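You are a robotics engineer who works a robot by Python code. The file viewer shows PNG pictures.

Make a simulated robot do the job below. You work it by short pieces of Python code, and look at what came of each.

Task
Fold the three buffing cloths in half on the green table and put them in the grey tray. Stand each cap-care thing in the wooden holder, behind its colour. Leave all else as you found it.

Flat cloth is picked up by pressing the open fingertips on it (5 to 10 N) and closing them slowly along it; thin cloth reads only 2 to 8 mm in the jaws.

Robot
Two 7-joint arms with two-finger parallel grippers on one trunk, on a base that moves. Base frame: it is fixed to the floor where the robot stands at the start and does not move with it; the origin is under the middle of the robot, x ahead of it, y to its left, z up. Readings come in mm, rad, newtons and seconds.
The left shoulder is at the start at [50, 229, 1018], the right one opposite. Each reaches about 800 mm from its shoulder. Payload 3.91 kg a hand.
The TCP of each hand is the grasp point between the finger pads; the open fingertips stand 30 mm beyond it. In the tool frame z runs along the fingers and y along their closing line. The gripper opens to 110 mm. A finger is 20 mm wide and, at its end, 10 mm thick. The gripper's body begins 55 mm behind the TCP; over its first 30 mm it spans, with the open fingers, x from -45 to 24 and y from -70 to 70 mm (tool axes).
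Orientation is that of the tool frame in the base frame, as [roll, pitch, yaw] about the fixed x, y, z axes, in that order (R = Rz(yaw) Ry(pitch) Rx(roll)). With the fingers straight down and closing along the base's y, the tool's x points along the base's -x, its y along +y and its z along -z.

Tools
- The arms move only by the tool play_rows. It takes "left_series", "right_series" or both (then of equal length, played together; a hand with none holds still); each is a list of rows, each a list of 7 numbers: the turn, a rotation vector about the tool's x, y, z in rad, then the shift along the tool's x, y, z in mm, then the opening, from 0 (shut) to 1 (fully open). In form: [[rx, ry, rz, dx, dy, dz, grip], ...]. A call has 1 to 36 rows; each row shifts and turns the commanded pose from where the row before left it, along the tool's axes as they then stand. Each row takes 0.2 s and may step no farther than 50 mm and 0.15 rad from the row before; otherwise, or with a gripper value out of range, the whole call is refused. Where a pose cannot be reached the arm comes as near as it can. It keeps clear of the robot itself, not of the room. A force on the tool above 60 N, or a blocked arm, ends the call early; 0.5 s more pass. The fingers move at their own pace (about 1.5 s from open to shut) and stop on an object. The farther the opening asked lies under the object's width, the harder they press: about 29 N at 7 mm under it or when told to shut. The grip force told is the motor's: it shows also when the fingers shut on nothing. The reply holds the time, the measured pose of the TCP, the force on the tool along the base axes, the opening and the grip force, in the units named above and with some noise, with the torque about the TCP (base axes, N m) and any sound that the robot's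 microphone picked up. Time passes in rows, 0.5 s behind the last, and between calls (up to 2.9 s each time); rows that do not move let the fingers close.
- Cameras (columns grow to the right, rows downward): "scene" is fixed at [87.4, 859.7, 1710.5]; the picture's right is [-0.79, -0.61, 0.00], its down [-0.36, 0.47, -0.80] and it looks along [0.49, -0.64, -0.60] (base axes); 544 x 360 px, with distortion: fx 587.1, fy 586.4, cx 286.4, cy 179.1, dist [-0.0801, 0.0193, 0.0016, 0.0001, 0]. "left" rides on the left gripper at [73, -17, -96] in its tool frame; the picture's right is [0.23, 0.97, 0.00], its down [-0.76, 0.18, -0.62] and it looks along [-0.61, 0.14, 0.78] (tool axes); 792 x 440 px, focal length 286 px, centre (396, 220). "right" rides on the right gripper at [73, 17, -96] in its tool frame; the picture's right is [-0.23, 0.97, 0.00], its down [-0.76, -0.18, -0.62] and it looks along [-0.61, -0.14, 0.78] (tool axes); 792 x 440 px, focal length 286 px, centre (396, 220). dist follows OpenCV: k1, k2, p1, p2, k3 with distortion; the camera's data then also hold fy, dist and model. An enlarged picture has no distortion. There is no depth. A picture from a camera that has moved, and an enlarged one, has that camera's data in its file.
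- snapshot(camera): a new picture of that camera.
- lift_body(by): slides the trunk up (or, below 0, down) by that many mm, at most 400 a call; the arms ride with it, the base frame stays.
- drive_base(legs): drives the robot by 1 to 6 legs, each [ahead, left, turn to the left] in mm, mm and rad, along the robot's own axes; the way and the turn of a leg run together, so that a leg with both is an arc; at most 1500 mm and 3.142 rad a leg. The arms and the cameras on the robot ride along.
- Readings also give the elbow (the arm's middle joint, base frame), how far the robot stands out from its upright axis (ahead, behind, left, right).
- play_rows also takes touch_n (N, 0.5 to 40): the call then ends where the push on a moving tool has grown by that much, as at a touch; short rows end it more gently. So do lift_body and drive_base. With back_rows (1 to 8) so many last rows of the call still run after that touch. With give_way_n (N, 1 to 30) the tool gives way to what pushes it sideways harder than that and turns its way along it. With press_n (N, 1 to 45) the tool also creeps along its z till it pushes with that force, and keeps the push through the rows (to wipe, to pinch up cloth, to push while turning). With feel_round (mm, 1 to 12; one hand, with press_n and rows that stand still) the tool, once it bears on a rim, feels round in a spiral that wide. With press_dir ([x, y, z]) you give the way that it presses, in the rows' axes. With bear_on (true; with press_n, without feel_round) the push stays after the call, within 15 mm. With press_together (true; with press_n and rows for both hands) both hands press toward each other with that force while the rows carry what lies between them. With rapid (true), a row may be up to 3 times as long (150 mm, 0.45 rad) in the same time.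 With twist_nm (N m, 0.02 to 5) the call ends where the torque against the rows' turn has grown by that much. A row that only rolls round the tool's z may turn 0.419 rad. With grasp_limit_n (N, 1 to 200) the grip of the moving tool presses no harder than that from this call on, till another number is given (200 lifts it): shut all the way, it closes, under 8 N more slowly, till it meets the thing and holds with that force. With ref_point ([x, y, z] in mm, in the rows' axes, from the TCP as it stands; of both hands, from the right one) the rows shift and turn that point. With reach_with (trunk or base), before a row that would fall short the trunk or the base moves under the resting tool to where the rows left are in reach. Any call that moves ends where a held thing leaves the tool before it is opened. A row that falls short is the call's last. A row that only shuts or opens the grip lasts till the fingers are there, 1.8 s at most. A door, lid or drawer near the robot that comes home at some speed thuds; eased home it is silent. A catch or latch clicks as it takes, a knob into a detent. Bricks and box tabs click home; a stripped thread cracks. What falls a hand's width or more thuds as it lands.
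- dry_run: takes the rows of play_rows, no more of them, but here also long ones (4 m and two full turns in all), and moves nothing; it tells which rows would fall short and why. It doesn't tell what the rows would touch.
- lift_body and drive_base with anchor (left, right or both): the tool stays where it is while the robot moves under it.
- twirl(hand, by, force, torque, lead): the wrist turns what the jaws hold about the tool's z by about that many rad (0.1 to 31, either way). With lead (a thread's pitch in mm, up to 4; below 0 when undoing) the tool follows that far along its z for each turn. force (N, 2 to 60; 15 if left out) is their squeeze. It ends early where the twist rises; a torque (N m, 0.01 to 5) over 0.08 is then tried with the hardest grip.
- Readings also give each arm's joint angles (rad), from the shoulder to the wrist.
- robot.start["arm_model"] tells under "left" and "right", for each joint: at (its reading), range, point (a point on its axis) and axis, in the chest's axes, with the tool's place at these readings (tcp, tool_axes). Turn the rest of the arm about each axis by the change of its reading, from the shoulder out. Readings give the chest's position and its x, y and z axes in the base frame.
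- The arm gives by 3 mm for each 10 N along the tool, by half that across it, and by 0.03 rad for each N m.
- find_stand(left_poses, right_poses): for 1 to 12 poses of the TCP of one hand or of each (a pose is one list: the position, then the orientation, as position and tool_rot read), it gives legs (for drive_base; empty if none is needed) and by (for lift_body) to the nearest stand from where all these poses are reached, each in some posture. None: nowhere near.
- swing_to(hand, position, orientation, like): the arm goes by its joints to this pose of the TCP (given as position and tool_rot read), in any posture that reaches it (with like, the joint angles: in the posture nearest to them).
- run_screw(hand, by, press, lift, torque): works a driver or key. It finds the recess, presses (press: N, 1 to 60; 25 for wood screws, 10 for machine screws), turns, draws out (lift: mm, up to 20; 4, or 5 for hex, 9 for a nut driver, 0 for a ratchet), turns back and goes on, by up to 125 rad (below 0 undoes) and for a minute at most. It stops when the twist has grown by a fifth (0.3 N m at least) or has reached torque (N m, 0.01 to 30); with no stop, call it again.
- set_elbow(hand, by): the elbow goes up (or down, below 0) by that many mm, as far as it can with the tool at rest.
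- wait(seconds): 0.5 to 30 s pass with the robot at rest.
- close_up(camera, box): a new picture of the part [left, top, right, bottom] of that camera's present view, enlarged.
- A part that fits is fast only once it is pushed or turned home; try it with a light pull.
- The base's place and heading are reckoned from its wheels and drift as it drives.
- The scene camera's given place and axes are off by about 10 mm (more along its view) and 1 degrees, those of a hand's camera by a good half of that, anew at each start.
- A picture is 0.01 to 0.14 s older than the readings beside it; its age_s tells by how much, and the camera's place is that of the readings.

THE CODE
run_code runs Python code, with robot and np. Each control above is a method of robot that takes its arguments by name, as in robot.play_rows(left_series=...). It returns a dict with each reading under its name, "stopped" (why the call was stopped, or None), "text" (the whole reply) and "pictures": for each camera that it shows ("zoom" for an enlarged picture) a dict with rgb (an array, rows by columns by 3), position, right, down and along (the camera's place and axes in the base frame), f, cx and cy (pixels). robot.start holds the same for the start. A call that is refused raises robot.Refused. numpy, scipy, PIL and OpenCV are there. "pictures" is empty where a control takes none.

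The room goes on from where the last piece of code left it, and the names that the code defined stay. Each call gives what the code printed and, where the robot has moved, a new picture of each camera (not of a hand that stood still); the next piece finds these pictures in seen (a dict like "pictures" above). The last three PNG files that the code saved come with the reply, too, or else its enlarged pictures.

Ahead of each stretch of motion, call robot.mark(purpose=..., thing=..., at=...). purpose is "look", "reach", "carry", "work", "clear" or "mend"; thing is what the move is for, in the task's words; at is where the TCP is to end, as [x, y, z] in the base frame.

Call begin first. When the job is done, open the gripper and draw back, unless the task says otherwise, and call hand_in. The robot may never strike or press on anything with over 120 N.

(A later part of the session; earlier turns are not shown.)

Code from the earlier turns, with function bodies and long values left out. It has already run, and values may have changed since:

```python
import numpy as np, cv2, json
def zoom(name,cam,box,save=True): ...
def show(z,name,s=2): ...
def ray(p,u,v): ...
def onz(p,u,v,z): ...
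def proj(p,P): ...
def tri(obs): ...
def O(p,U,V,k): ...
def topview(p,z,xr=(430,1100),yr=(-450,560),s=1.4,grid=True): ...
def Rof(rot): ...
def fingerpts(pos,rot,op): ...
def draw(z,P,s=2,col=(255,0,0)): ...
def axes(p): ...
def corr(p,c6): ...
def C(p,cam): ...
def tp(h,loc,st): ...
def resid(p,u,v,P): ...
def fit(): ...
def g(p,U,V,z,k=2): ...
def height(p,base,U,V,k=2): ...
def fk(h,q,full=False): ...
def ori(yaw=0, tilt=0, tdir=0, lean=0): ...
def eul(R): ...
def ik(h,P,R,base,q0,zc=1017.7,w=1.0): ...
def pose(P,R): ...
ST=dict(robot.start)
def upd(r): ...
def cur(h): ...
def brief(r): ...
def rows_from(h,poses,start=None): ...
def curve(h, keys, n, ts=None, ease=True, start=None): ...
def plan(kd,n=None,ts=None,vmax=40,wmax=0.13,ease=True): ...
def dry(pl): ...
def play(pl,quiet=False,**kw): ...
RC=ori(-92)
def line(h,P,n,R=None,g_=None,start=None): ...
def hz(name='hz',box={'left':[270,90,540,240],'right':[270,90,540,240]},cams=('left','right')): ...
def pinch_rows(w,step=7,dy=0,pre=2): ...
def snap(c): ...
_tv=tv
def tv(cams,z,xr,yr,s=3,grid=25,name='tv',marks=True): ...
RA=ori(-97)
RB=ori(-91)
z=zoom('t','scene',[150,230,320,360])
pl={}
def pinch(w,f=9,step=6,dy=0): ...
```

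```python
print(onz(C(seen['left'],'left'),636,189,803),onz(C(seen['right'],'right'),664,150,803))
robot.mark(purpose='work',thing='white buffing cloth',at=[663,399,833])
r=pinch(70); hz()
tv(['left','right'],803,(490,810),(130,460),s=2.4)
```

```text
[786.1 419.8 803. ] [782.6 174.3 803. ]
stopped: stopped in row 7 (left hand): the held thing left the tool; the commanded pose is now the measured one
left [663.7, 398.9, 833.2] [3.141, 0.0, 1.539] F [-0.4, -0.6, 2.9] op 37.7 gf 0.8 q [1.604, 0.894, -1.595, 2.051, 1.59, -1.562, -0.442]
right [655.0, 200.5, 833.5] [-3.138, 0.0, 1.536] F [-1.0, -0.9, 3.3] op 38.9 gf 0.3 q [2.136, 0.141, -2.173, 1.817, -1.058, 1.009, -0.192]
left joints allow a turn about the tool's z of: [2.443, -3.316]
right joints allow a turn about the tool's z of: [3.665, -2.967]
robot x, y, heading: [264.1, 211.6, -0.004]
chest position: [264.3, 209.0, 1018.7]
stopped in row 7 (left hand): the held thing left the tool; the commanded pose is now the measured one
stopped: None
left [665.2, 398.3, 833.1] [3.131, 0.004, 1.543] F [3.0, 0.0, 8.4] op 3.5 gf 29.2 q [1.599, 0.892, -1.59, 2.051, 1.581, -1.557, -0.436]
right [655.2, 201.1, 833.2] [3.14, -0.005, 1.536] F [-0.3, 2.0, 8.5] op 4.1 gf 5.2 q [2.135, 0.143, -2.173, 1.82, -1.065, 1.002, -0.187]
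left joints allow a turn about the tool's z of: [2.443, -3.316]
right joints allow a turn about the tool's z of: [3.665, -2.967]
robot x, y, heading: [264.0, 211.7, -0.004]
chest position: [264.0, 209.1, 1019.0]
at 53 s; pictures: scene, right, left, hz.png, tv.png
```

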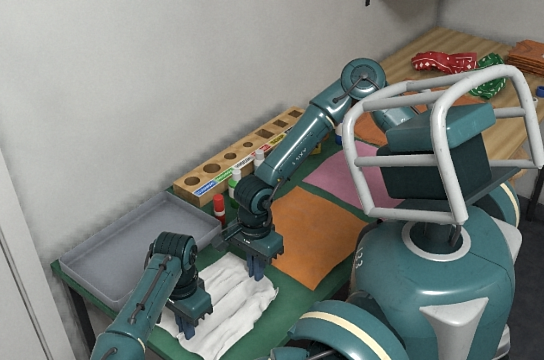

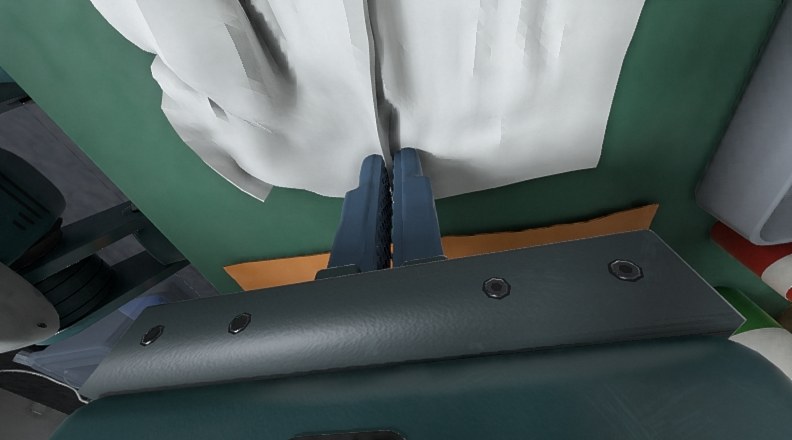

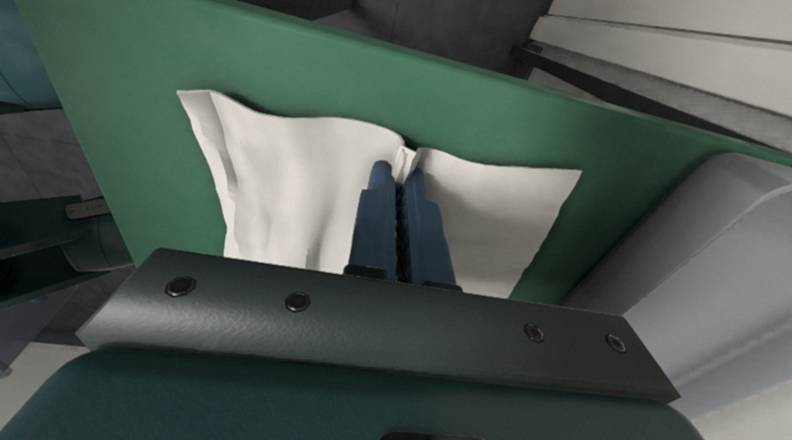

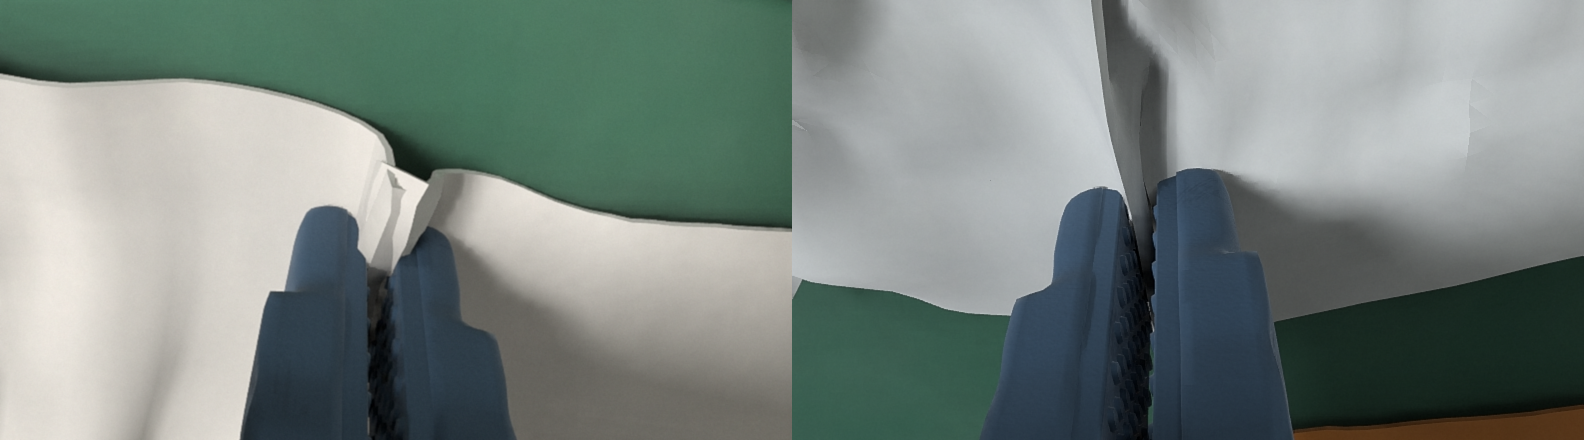

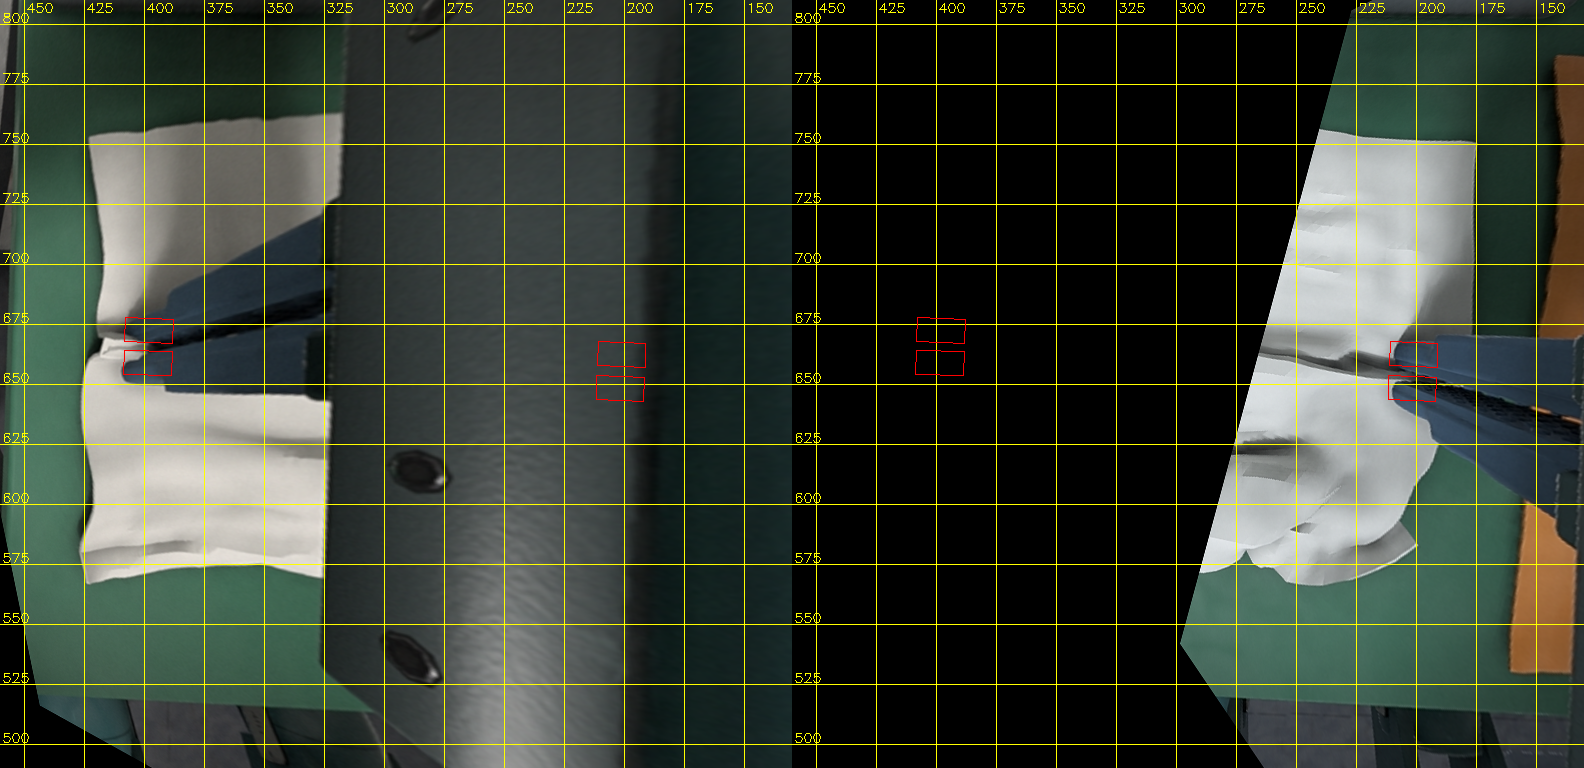

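```python
robot.mark(purpose='work',thing='white buffing cloth',at=[665,398,975])
r=play({h+'_series':[[0,0,0,0,0,0,0],[0,0,0,0,0,-4,0],[0,0,0,0,0,-6,0]] for h in('left','right')},quiet=True)
r=upd(robot.lift_body(by=135)); brief(r)
hz()
z=zoom('t','scene',[130,200,320,345]); show(z,'t')
```

```text
stopped: None
left [664.1, 399.0, 973.6] [-3.142, 0.005, 1.543] F [0.0, -0.8, -0.2] op 3.2 gf 29.4 q [1.606, 0.895, -1.58, 2.051, 1.6, -1.573, -0.44]
right [655.3, 200.7, 972.1] [-3.141, -0.004, 1.536] F [0.0, 0.7, 0.1] op 3.9 gf 5.1 q [2.143, 0.145, -2.169, 1.819, -1.052, 1.012, -0.194]
at 57 s; pictures: scene, right, left, hz.png, t.png
```

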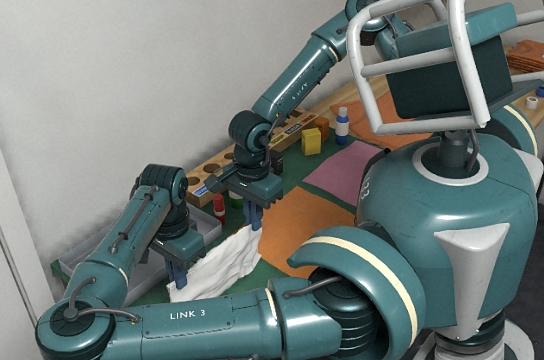

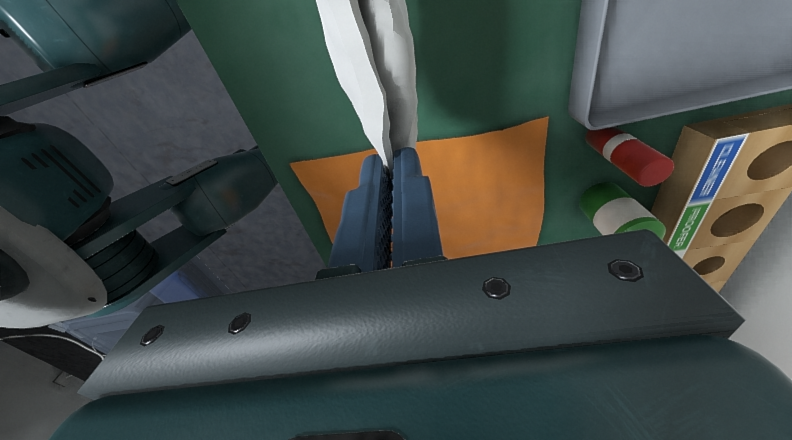

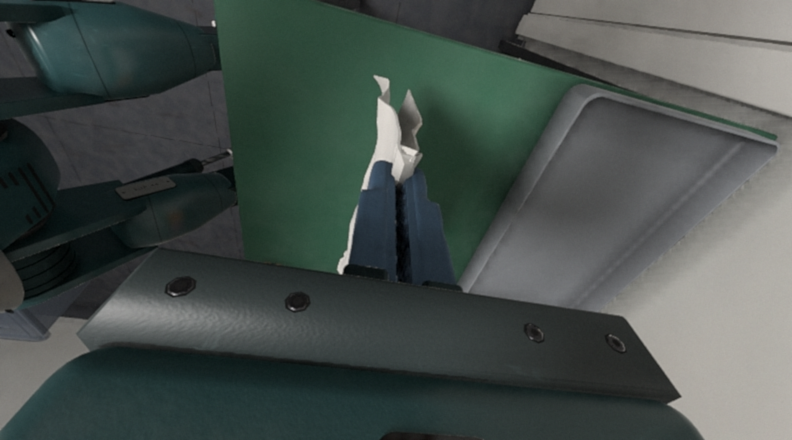

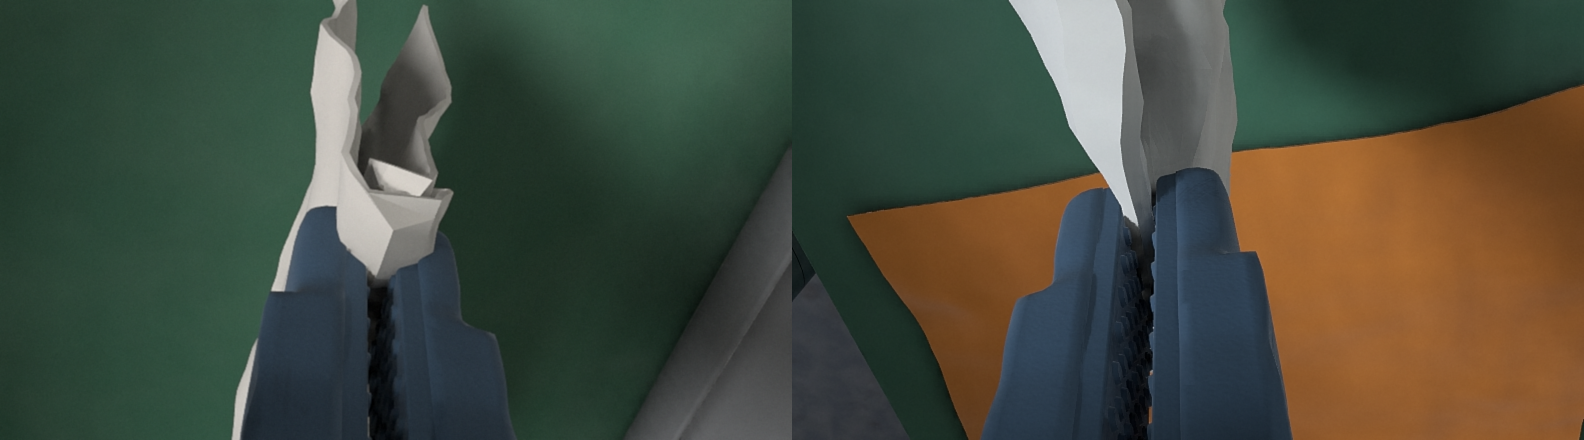

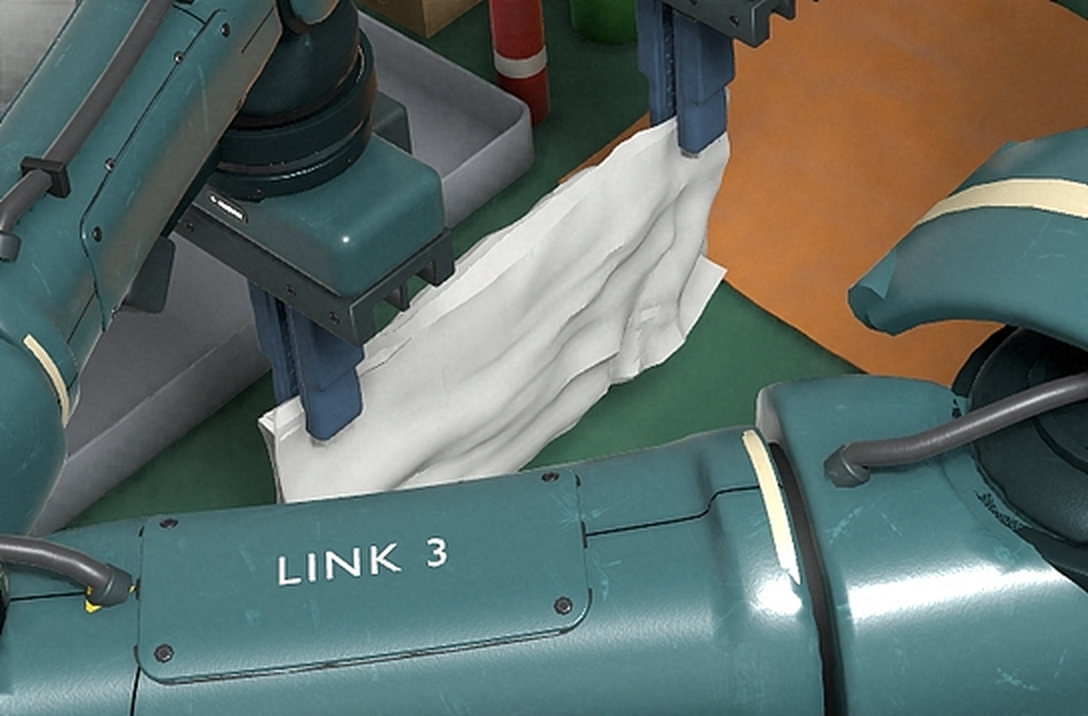

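```python
def TIP(x,y,z,tilt,yaw=-92,g_=0):
    R=ori(yaw,tilt,yaw+90); return (np.array([x,y,z],float)-30*R[:,2],R,g_)
def tip(h): P,R=cur(h); return P+30*R[:,2]
def join(*pls):
    return {k:sum([p[k] for p in pls],[]) for k in pls[0]}
pl={}
for h,dx in(('left',4),('right',-4)):
    y=cur(h)[0][1]
    keys=[TIP(730+dx,y,938,8),TIP(772+dx,y,922,14),TIP(755+dx,y,900,18),TIP(715+dx,y,860,26),TIP(678+dx,y,828,34),TIP(648+dx,y,811,40)]
    pl[h+'_series']=rows_from(h,curve(h,keys,22,ts=[.2,.36,.48,.67,.84,1]))
dry(pl)
```

```text
22 rows; every row is in reach
at 58 s; pictures: scene
```

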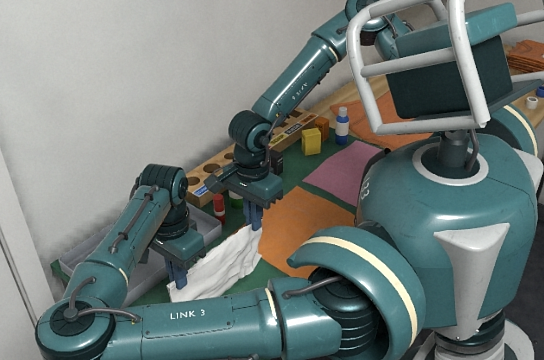

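```python
robot.mark(purpose='work',thing='white buffing cloth',at=[633,399,834])
r=play(pl); print(r['left_elbow'],r['right_elbow']); hz()
z=zoom('t','scene',[130,215,320,360]); show(z,'t')
tv(['left','right'],805,(490,810),(130,460),s=2.4)
```

```text
stopped: None
left [631.6, 399.5, 834.6] [2.441, -0.001, 1.531] F [0.9, -1.8, -0.8] op 3.2 gf 29.1 q [1.117, 1.007, -1.874, 2.382, 0.157, -1.311, 0.096]
right [625.3, 200.3, 835.9] [2.449, 0.002, 1.539] F [0.3, 2.4, 0.1] op 3.9 gf 5.1 q [1.765, -0.122, -2.36, 2.089, -2.37, 1.307, 0.983]
left joints allow a turn about the tool's z of: [3.491, -4.538]
right joints allow a turn about the tool's z of: [2.793, -1.047]
robot x, y, heading: [264.0, 211.7, -0.004]
chest position: [264.8, 209.2, 1154.6]
[477.0, 688.9, 1070.0] [616.9, 31.0, 1200.0]
at 62 s; pictures: scene, right, left, hz.png, t.png, tv.png
```

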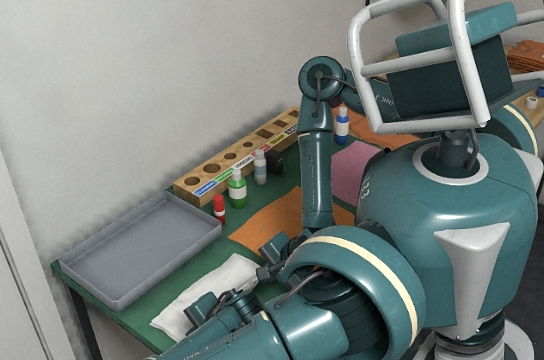

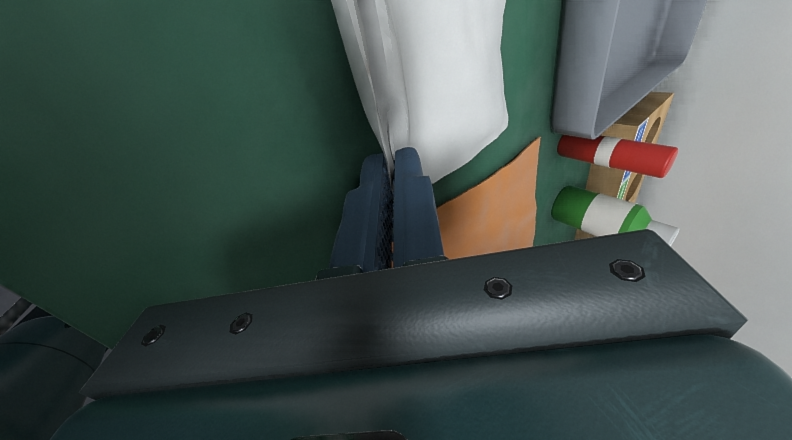

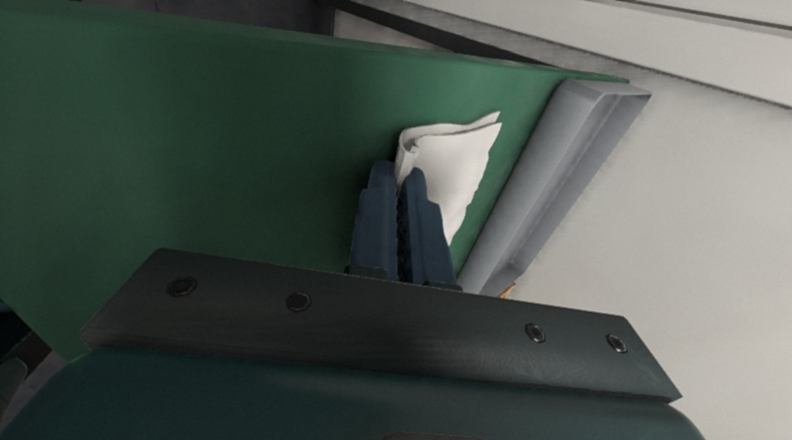

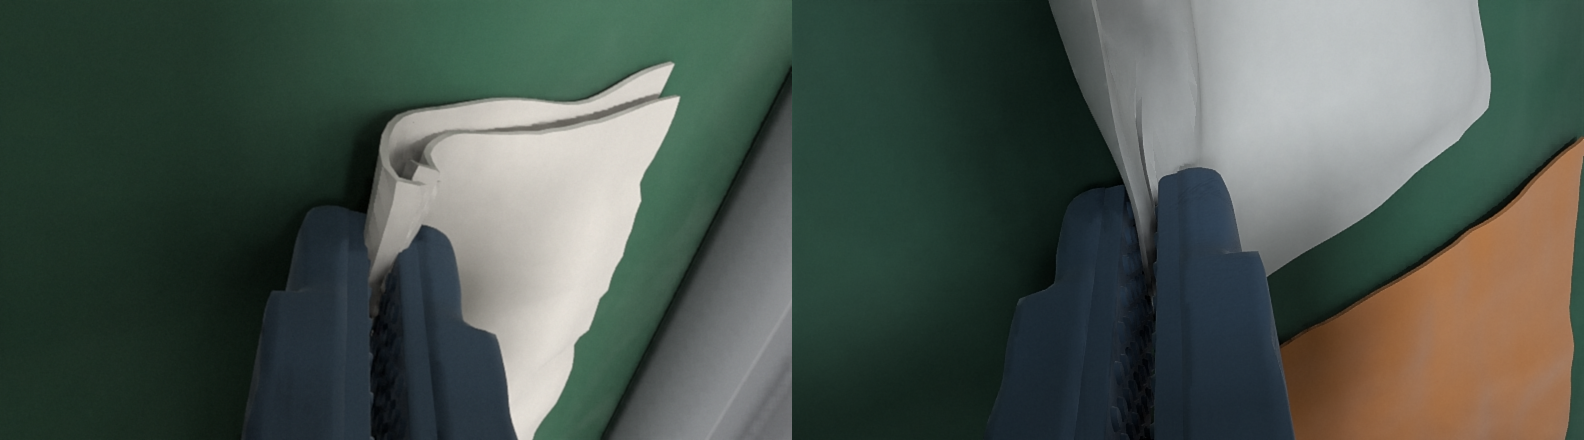

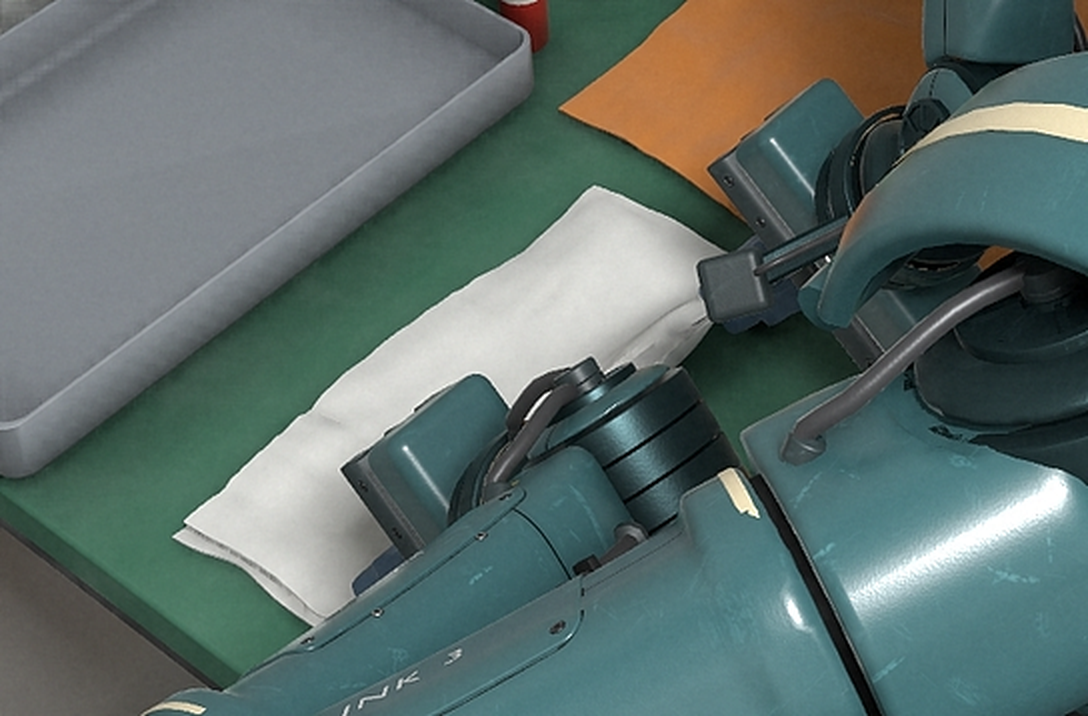

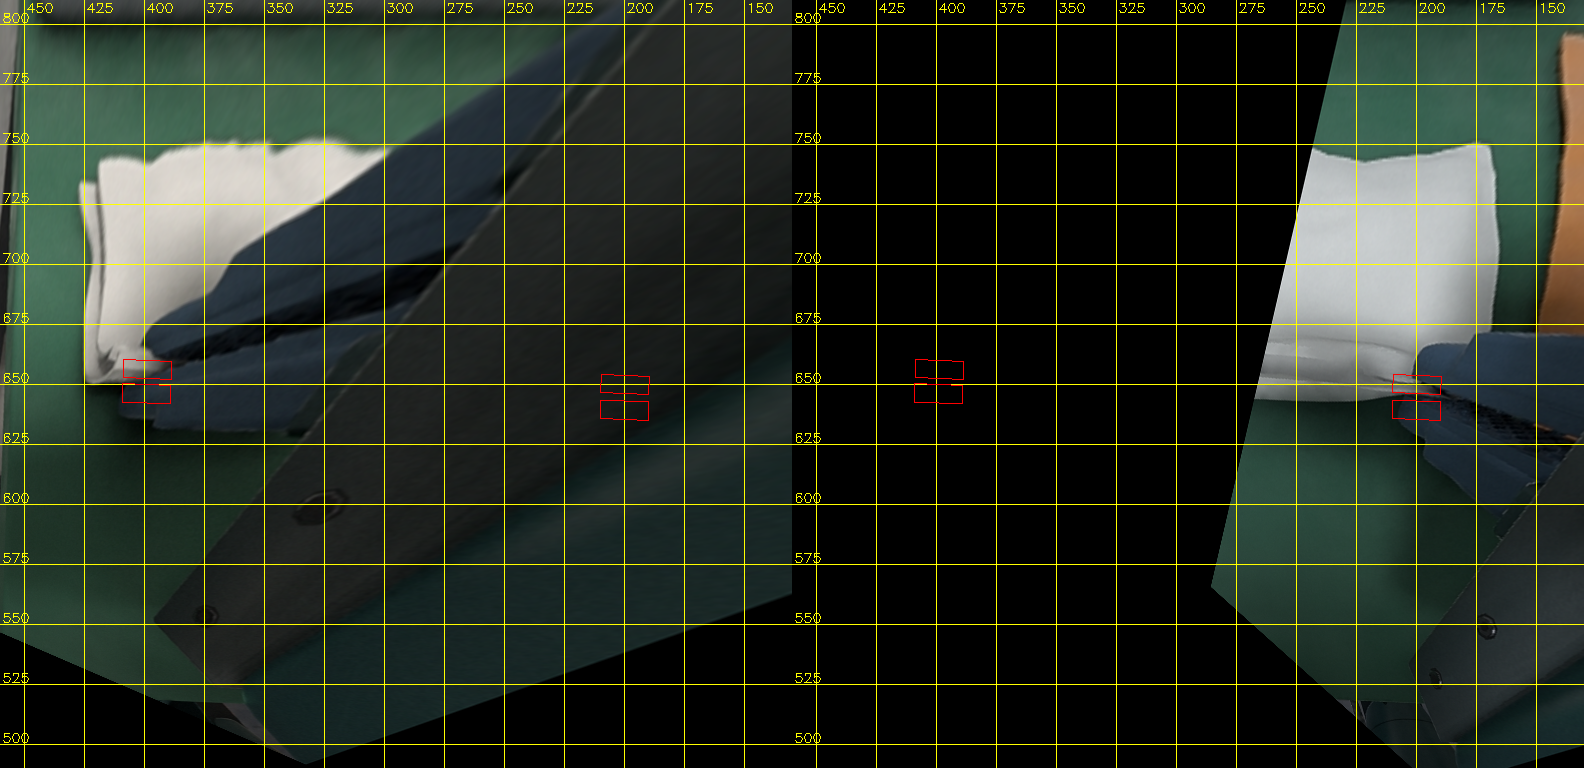

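```python
robot.mark(purpose='clear',thing='white buffing cloth',at=[625,399,865])
HOLD={h:cur(h) for h in('left','right')}
r=play({h+'_series':[[0,0,0,0,6,0,14/110],[0,0,0,0,6,0,26/110],[0,0,0,0,0,0,26/110]] for h in('left','right')},quiet=True); hz('h0')
r=play({h+'_series':[[0,0,0,0,0,-6,26/110],[0,0,0,0,0,-12,26/110],[0,0,0,0,0,-10,26/110]] for h in('left','right')}); hz()
z=zoom('t','scene',[130,215,320,360]); show(z,'t')
```

```text
stopped: None
left [623.0, 400.2, 862.9] [2.443, -0.004, 1.531] F [0.6, 0.4, -1.0] op 26.0 gf 0.0 q [1.187, 1.038, -1.871, 2.473, 0.227, -1.365, 0.082]
right [616.2, 201.3, 864.6] [2.445, 0.005, 1.539] F [0.2, 0.4, 0.1] op 26.0 gf 0.2 q [1.833, -0.105, -2.292, 2.161, -2.304, 1.346, 0.969]
left joints allow a turn about the tool's z of: [3.491, -4.538]
right joints allow a turn about the tool's z of: [2.793, -1.222]
robot x, y, heading: [264.0, 211.7, -0.004]
chest position: [264.6, 209.3, 1154.0]
at 64 s; pictures: scene, right, left, h0.png, hz.png, t.png
```

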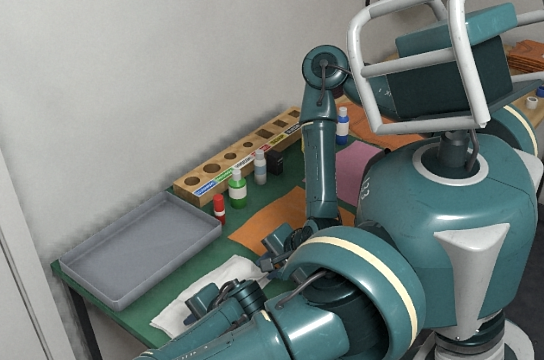

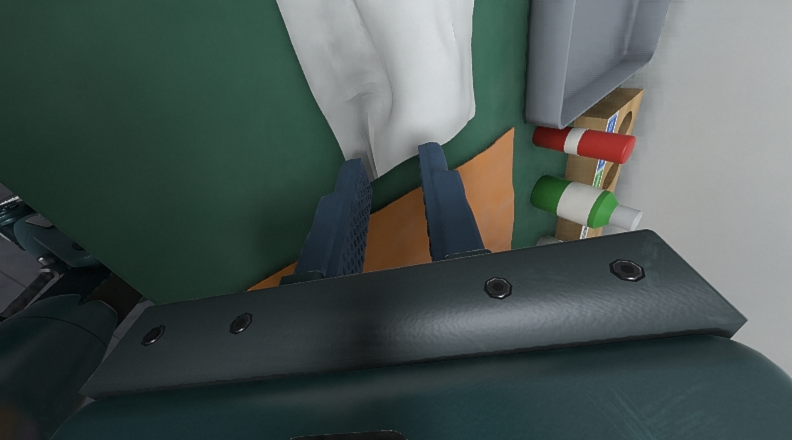

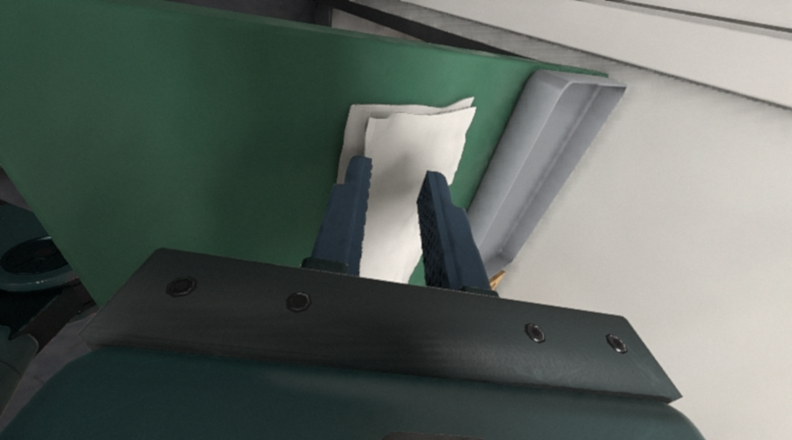

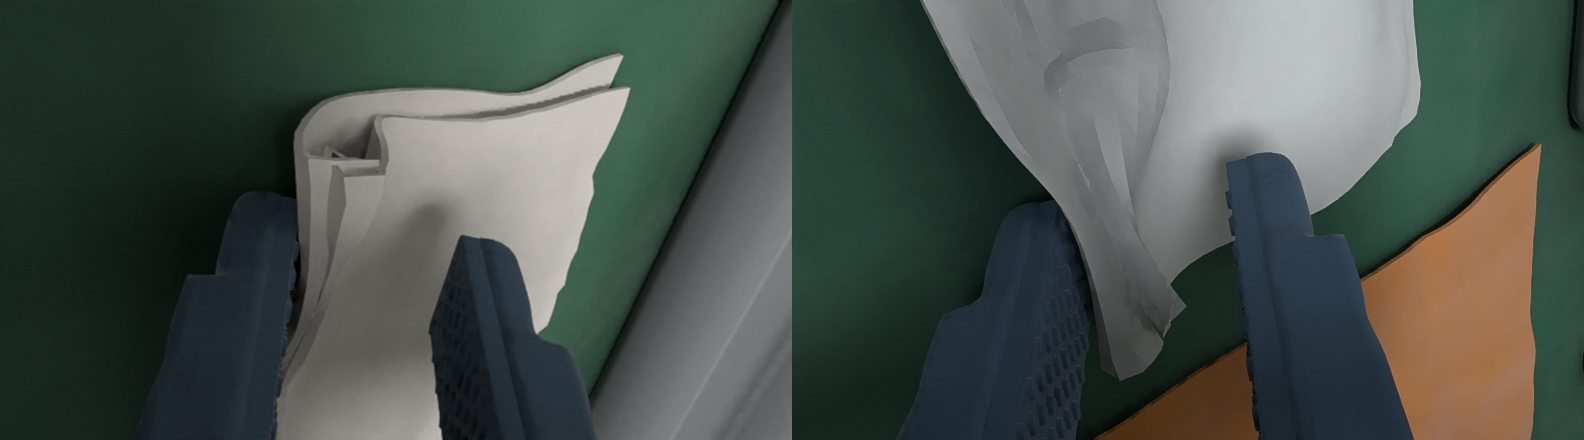

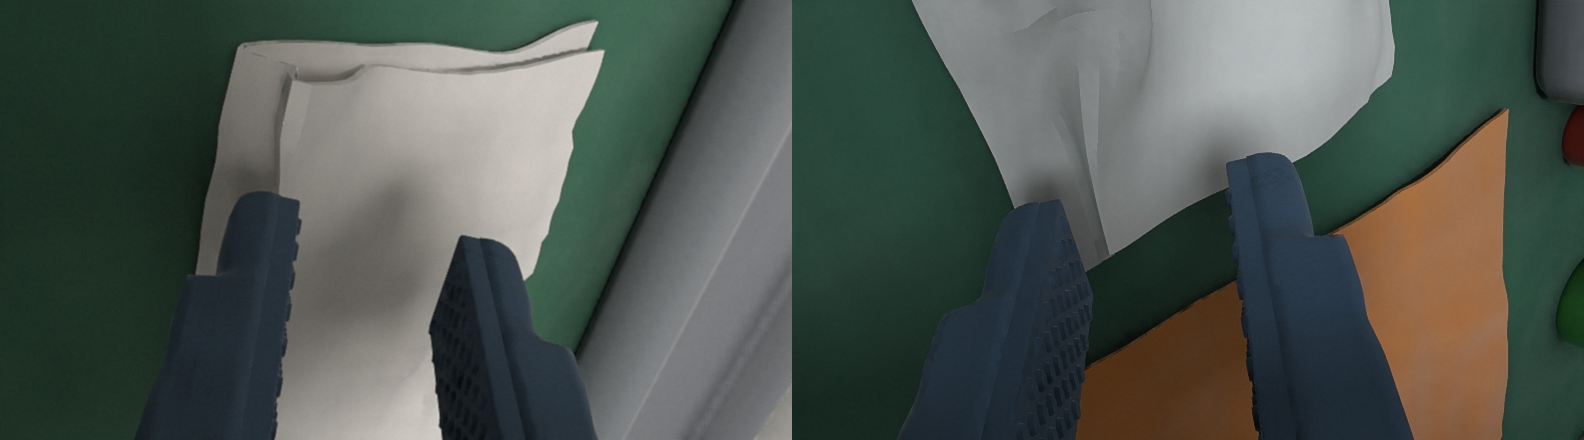

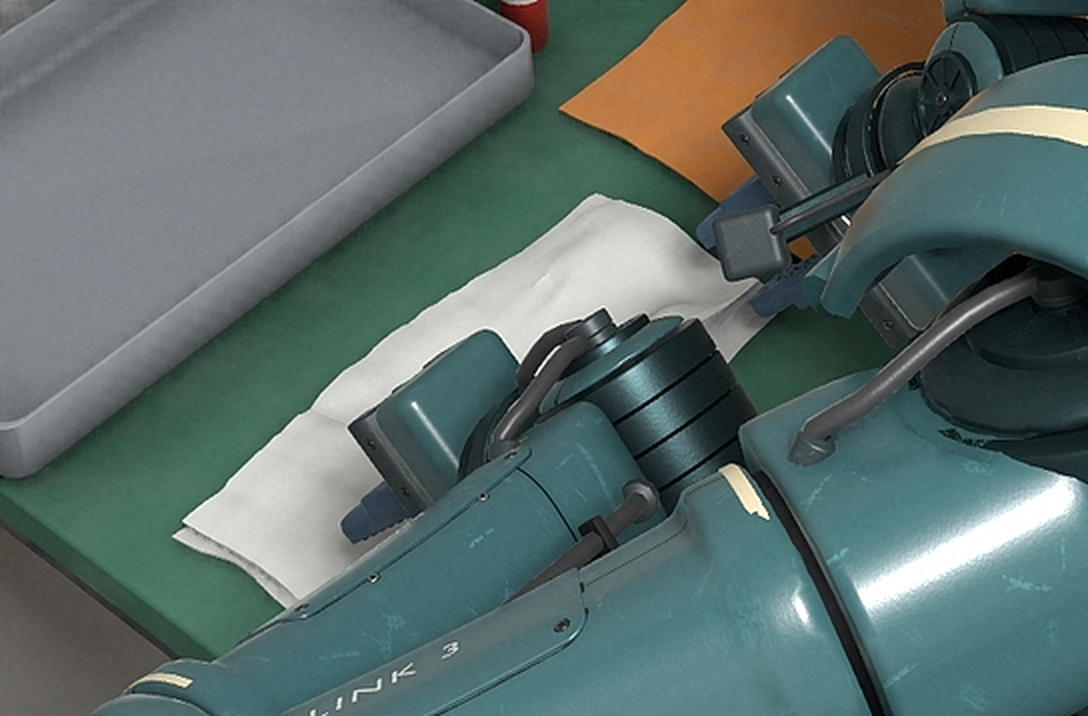

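```python
tv(['left','right'],805,(560,810),(130,460),s=2.4)
hz('hz',{'left':[310,80,500,186],'right':[260,0,520,200]})
```

```text
at 64 s; pictures: tv.png, hz.png
```

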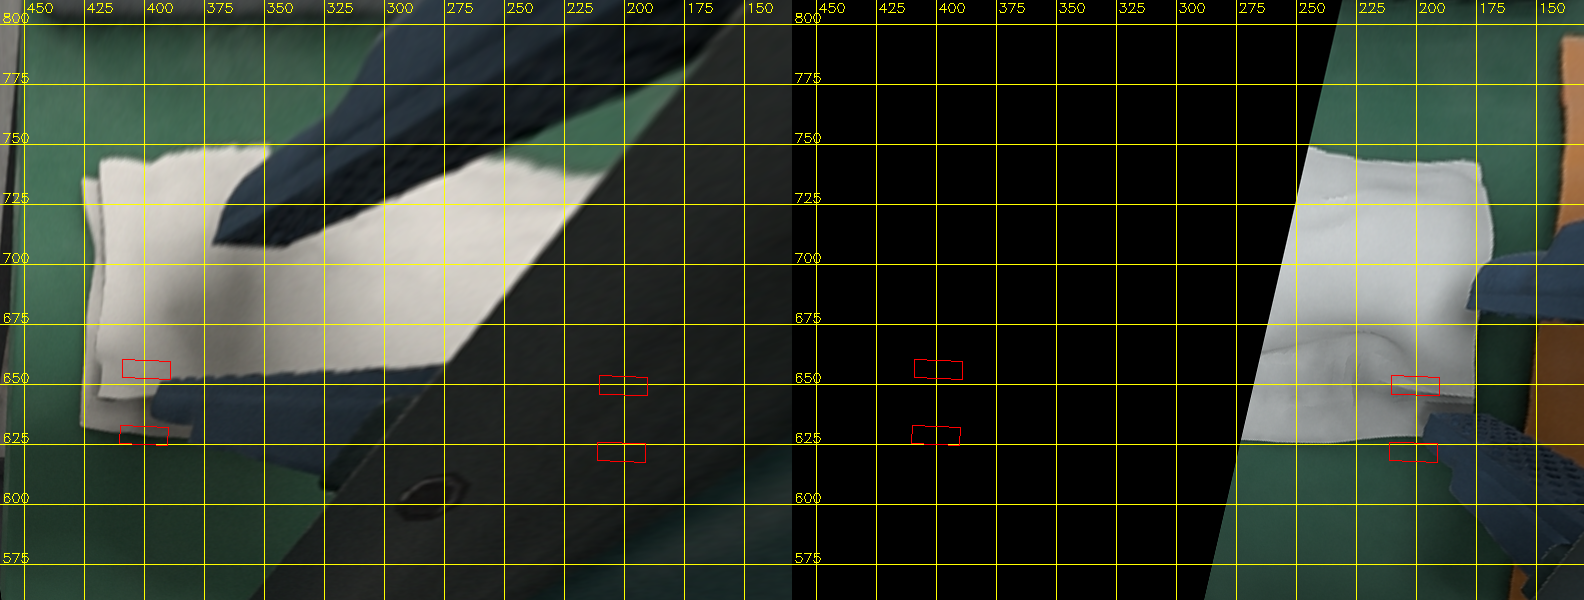

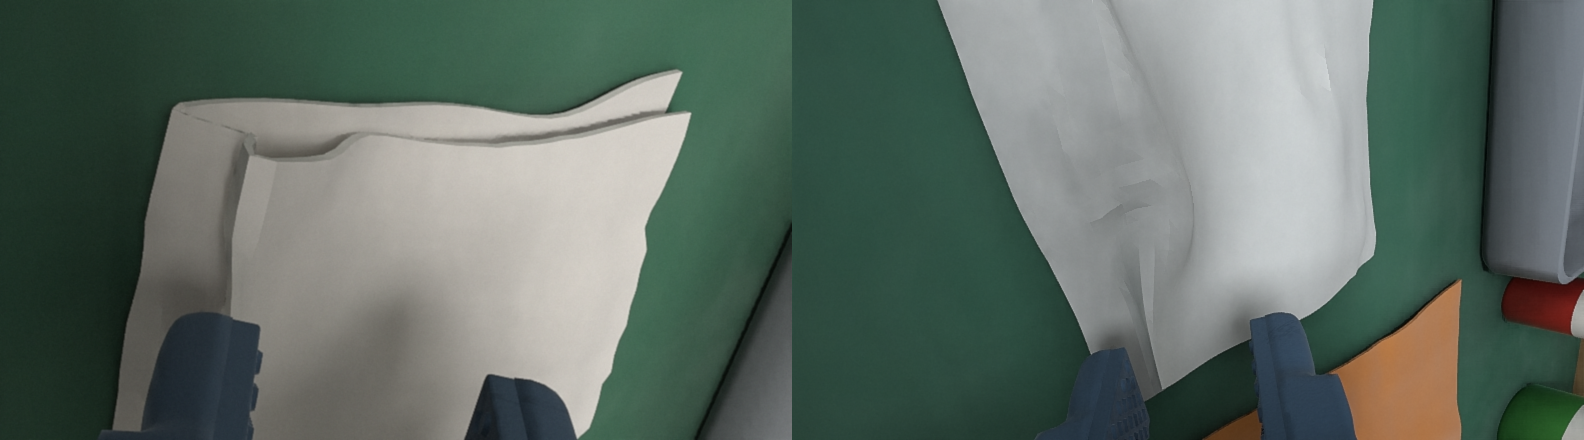

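```python
robot.mark(purpose='reach',thing='folded white buffing cloth',at=[648,398,840])
pl=plan({'left':[TIP(650,398,832,18,g_=52),TIP(650,398,812,5,g_=52)],'right':[TIP(647,202,832,18,g_=52),TIP(647,202,812,5,g_=52)]},n=9,ts=[.6,1])
r=play(pl); hz()
tv(['left','right'],804,(560,810),(130,460),s=2.4)
```

```text
stopped: None
left [648.1, 398.4, 842.3] [3.054, 0.0, 1.539] F [0.1, 0.2, -0.1] op 50.8 gf 0.1 q [1.337, 0.901, -1.73, 2.089, 1.185, -1.319, -0.347]
right [644.6, 201.0, 841.7] [3.056, 0.0, 1.531] F [0.1, 0.0, 0.1] op 50.8 gf 0.1 q [1.772, 0.126, -2.19, 1.829, -1.613, 0.96, 0.147]
left joints allow a turn about the tool's z of: [2.793, -3.491]
right joints allow a turn about the tool's z of: [2.793, -3.142]
robot x, y, heading: [264.0, 211.7, -0.004]
chest position: [264.6, 209.2, 1154.1]
at 67 s; pictures: scene, right, left, hz.png, tv.png
```

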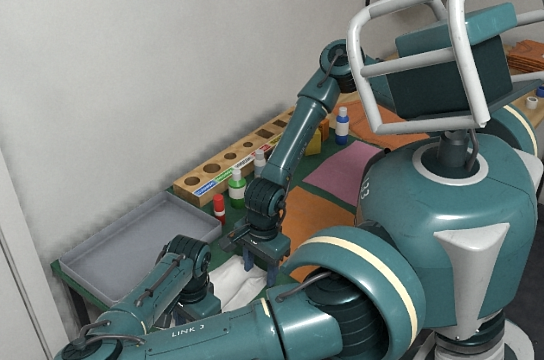

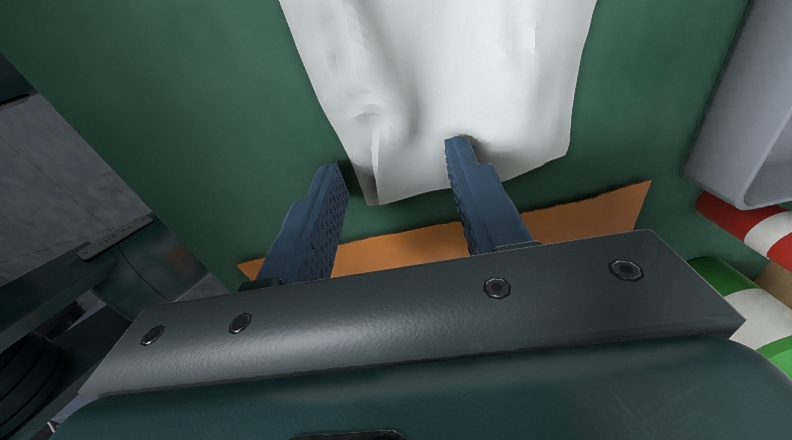

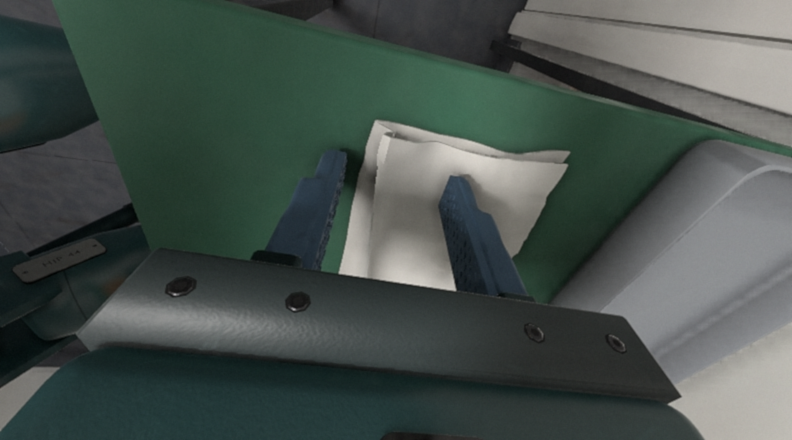

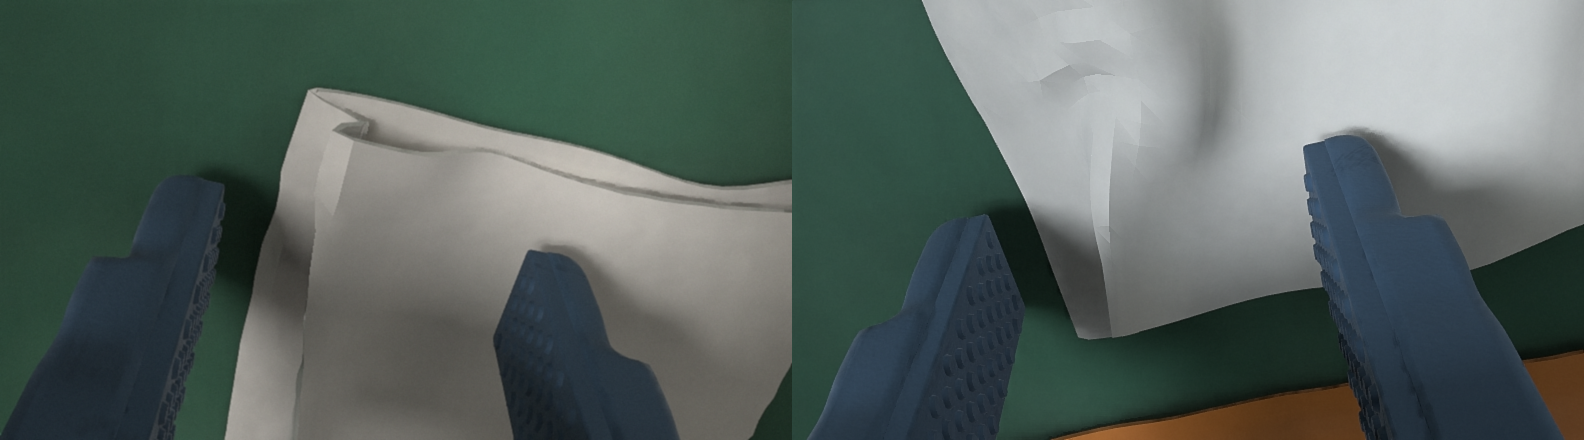

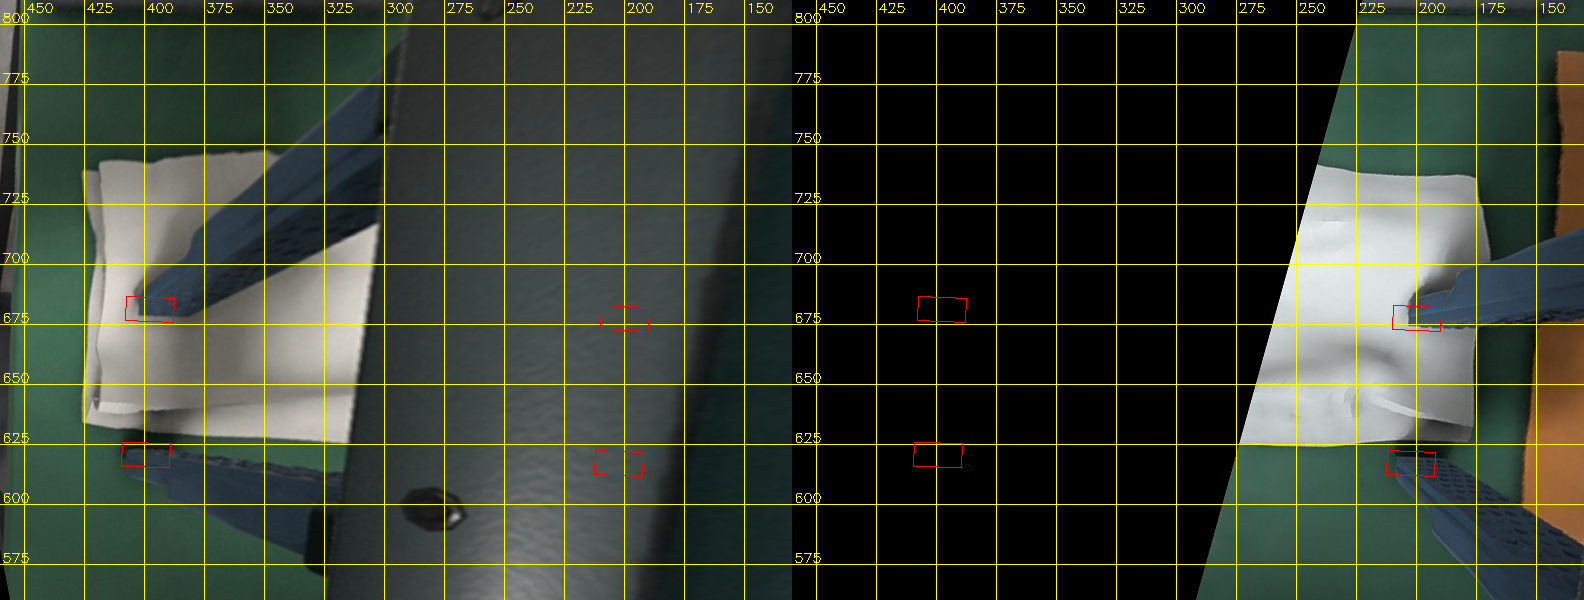

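```python
r=play({h+'_series':[[0,0,0,0,0,3,51/110],[0,0,0,0,0,3,51/110]] for h in('left','right')},quiet=True)
r=pinch(51,f=8,step=6,dy=24); hz()
tv(['left','right'],804,(560,810),(130,460),s=2.4)
```

```text
stopped: None
left [671.1, 396.1, 834.2] [3.06, 0.005, 1.534] F [-4.8, -1.6, 7.1] op 2.8 gf 29.0 q [1.323, 0.855, -1.716, 1.981, 1.21, -1.297, -0.414]
right [667.1, 201.1, 833.9] [3.053, -0.002, 1.531] F [-4.5, 1.1, 7.4] op 4.4 gf 29.3 q [1.737, 0.126, -2.192, 1.737, -1.592, 0.958, 0.059]
left joints allow a turn about the tool's z of: [2.618, -3.491]
right joints allow a turn about the tool's z of: [2.967, -2.967]
robot x, y, heading: [264.0, 211.7, -0.004]
chest position: [263.2, 209.1, 1154.3]
at 70 s; pictures: scene, right, left, hz.png, tv.png
```

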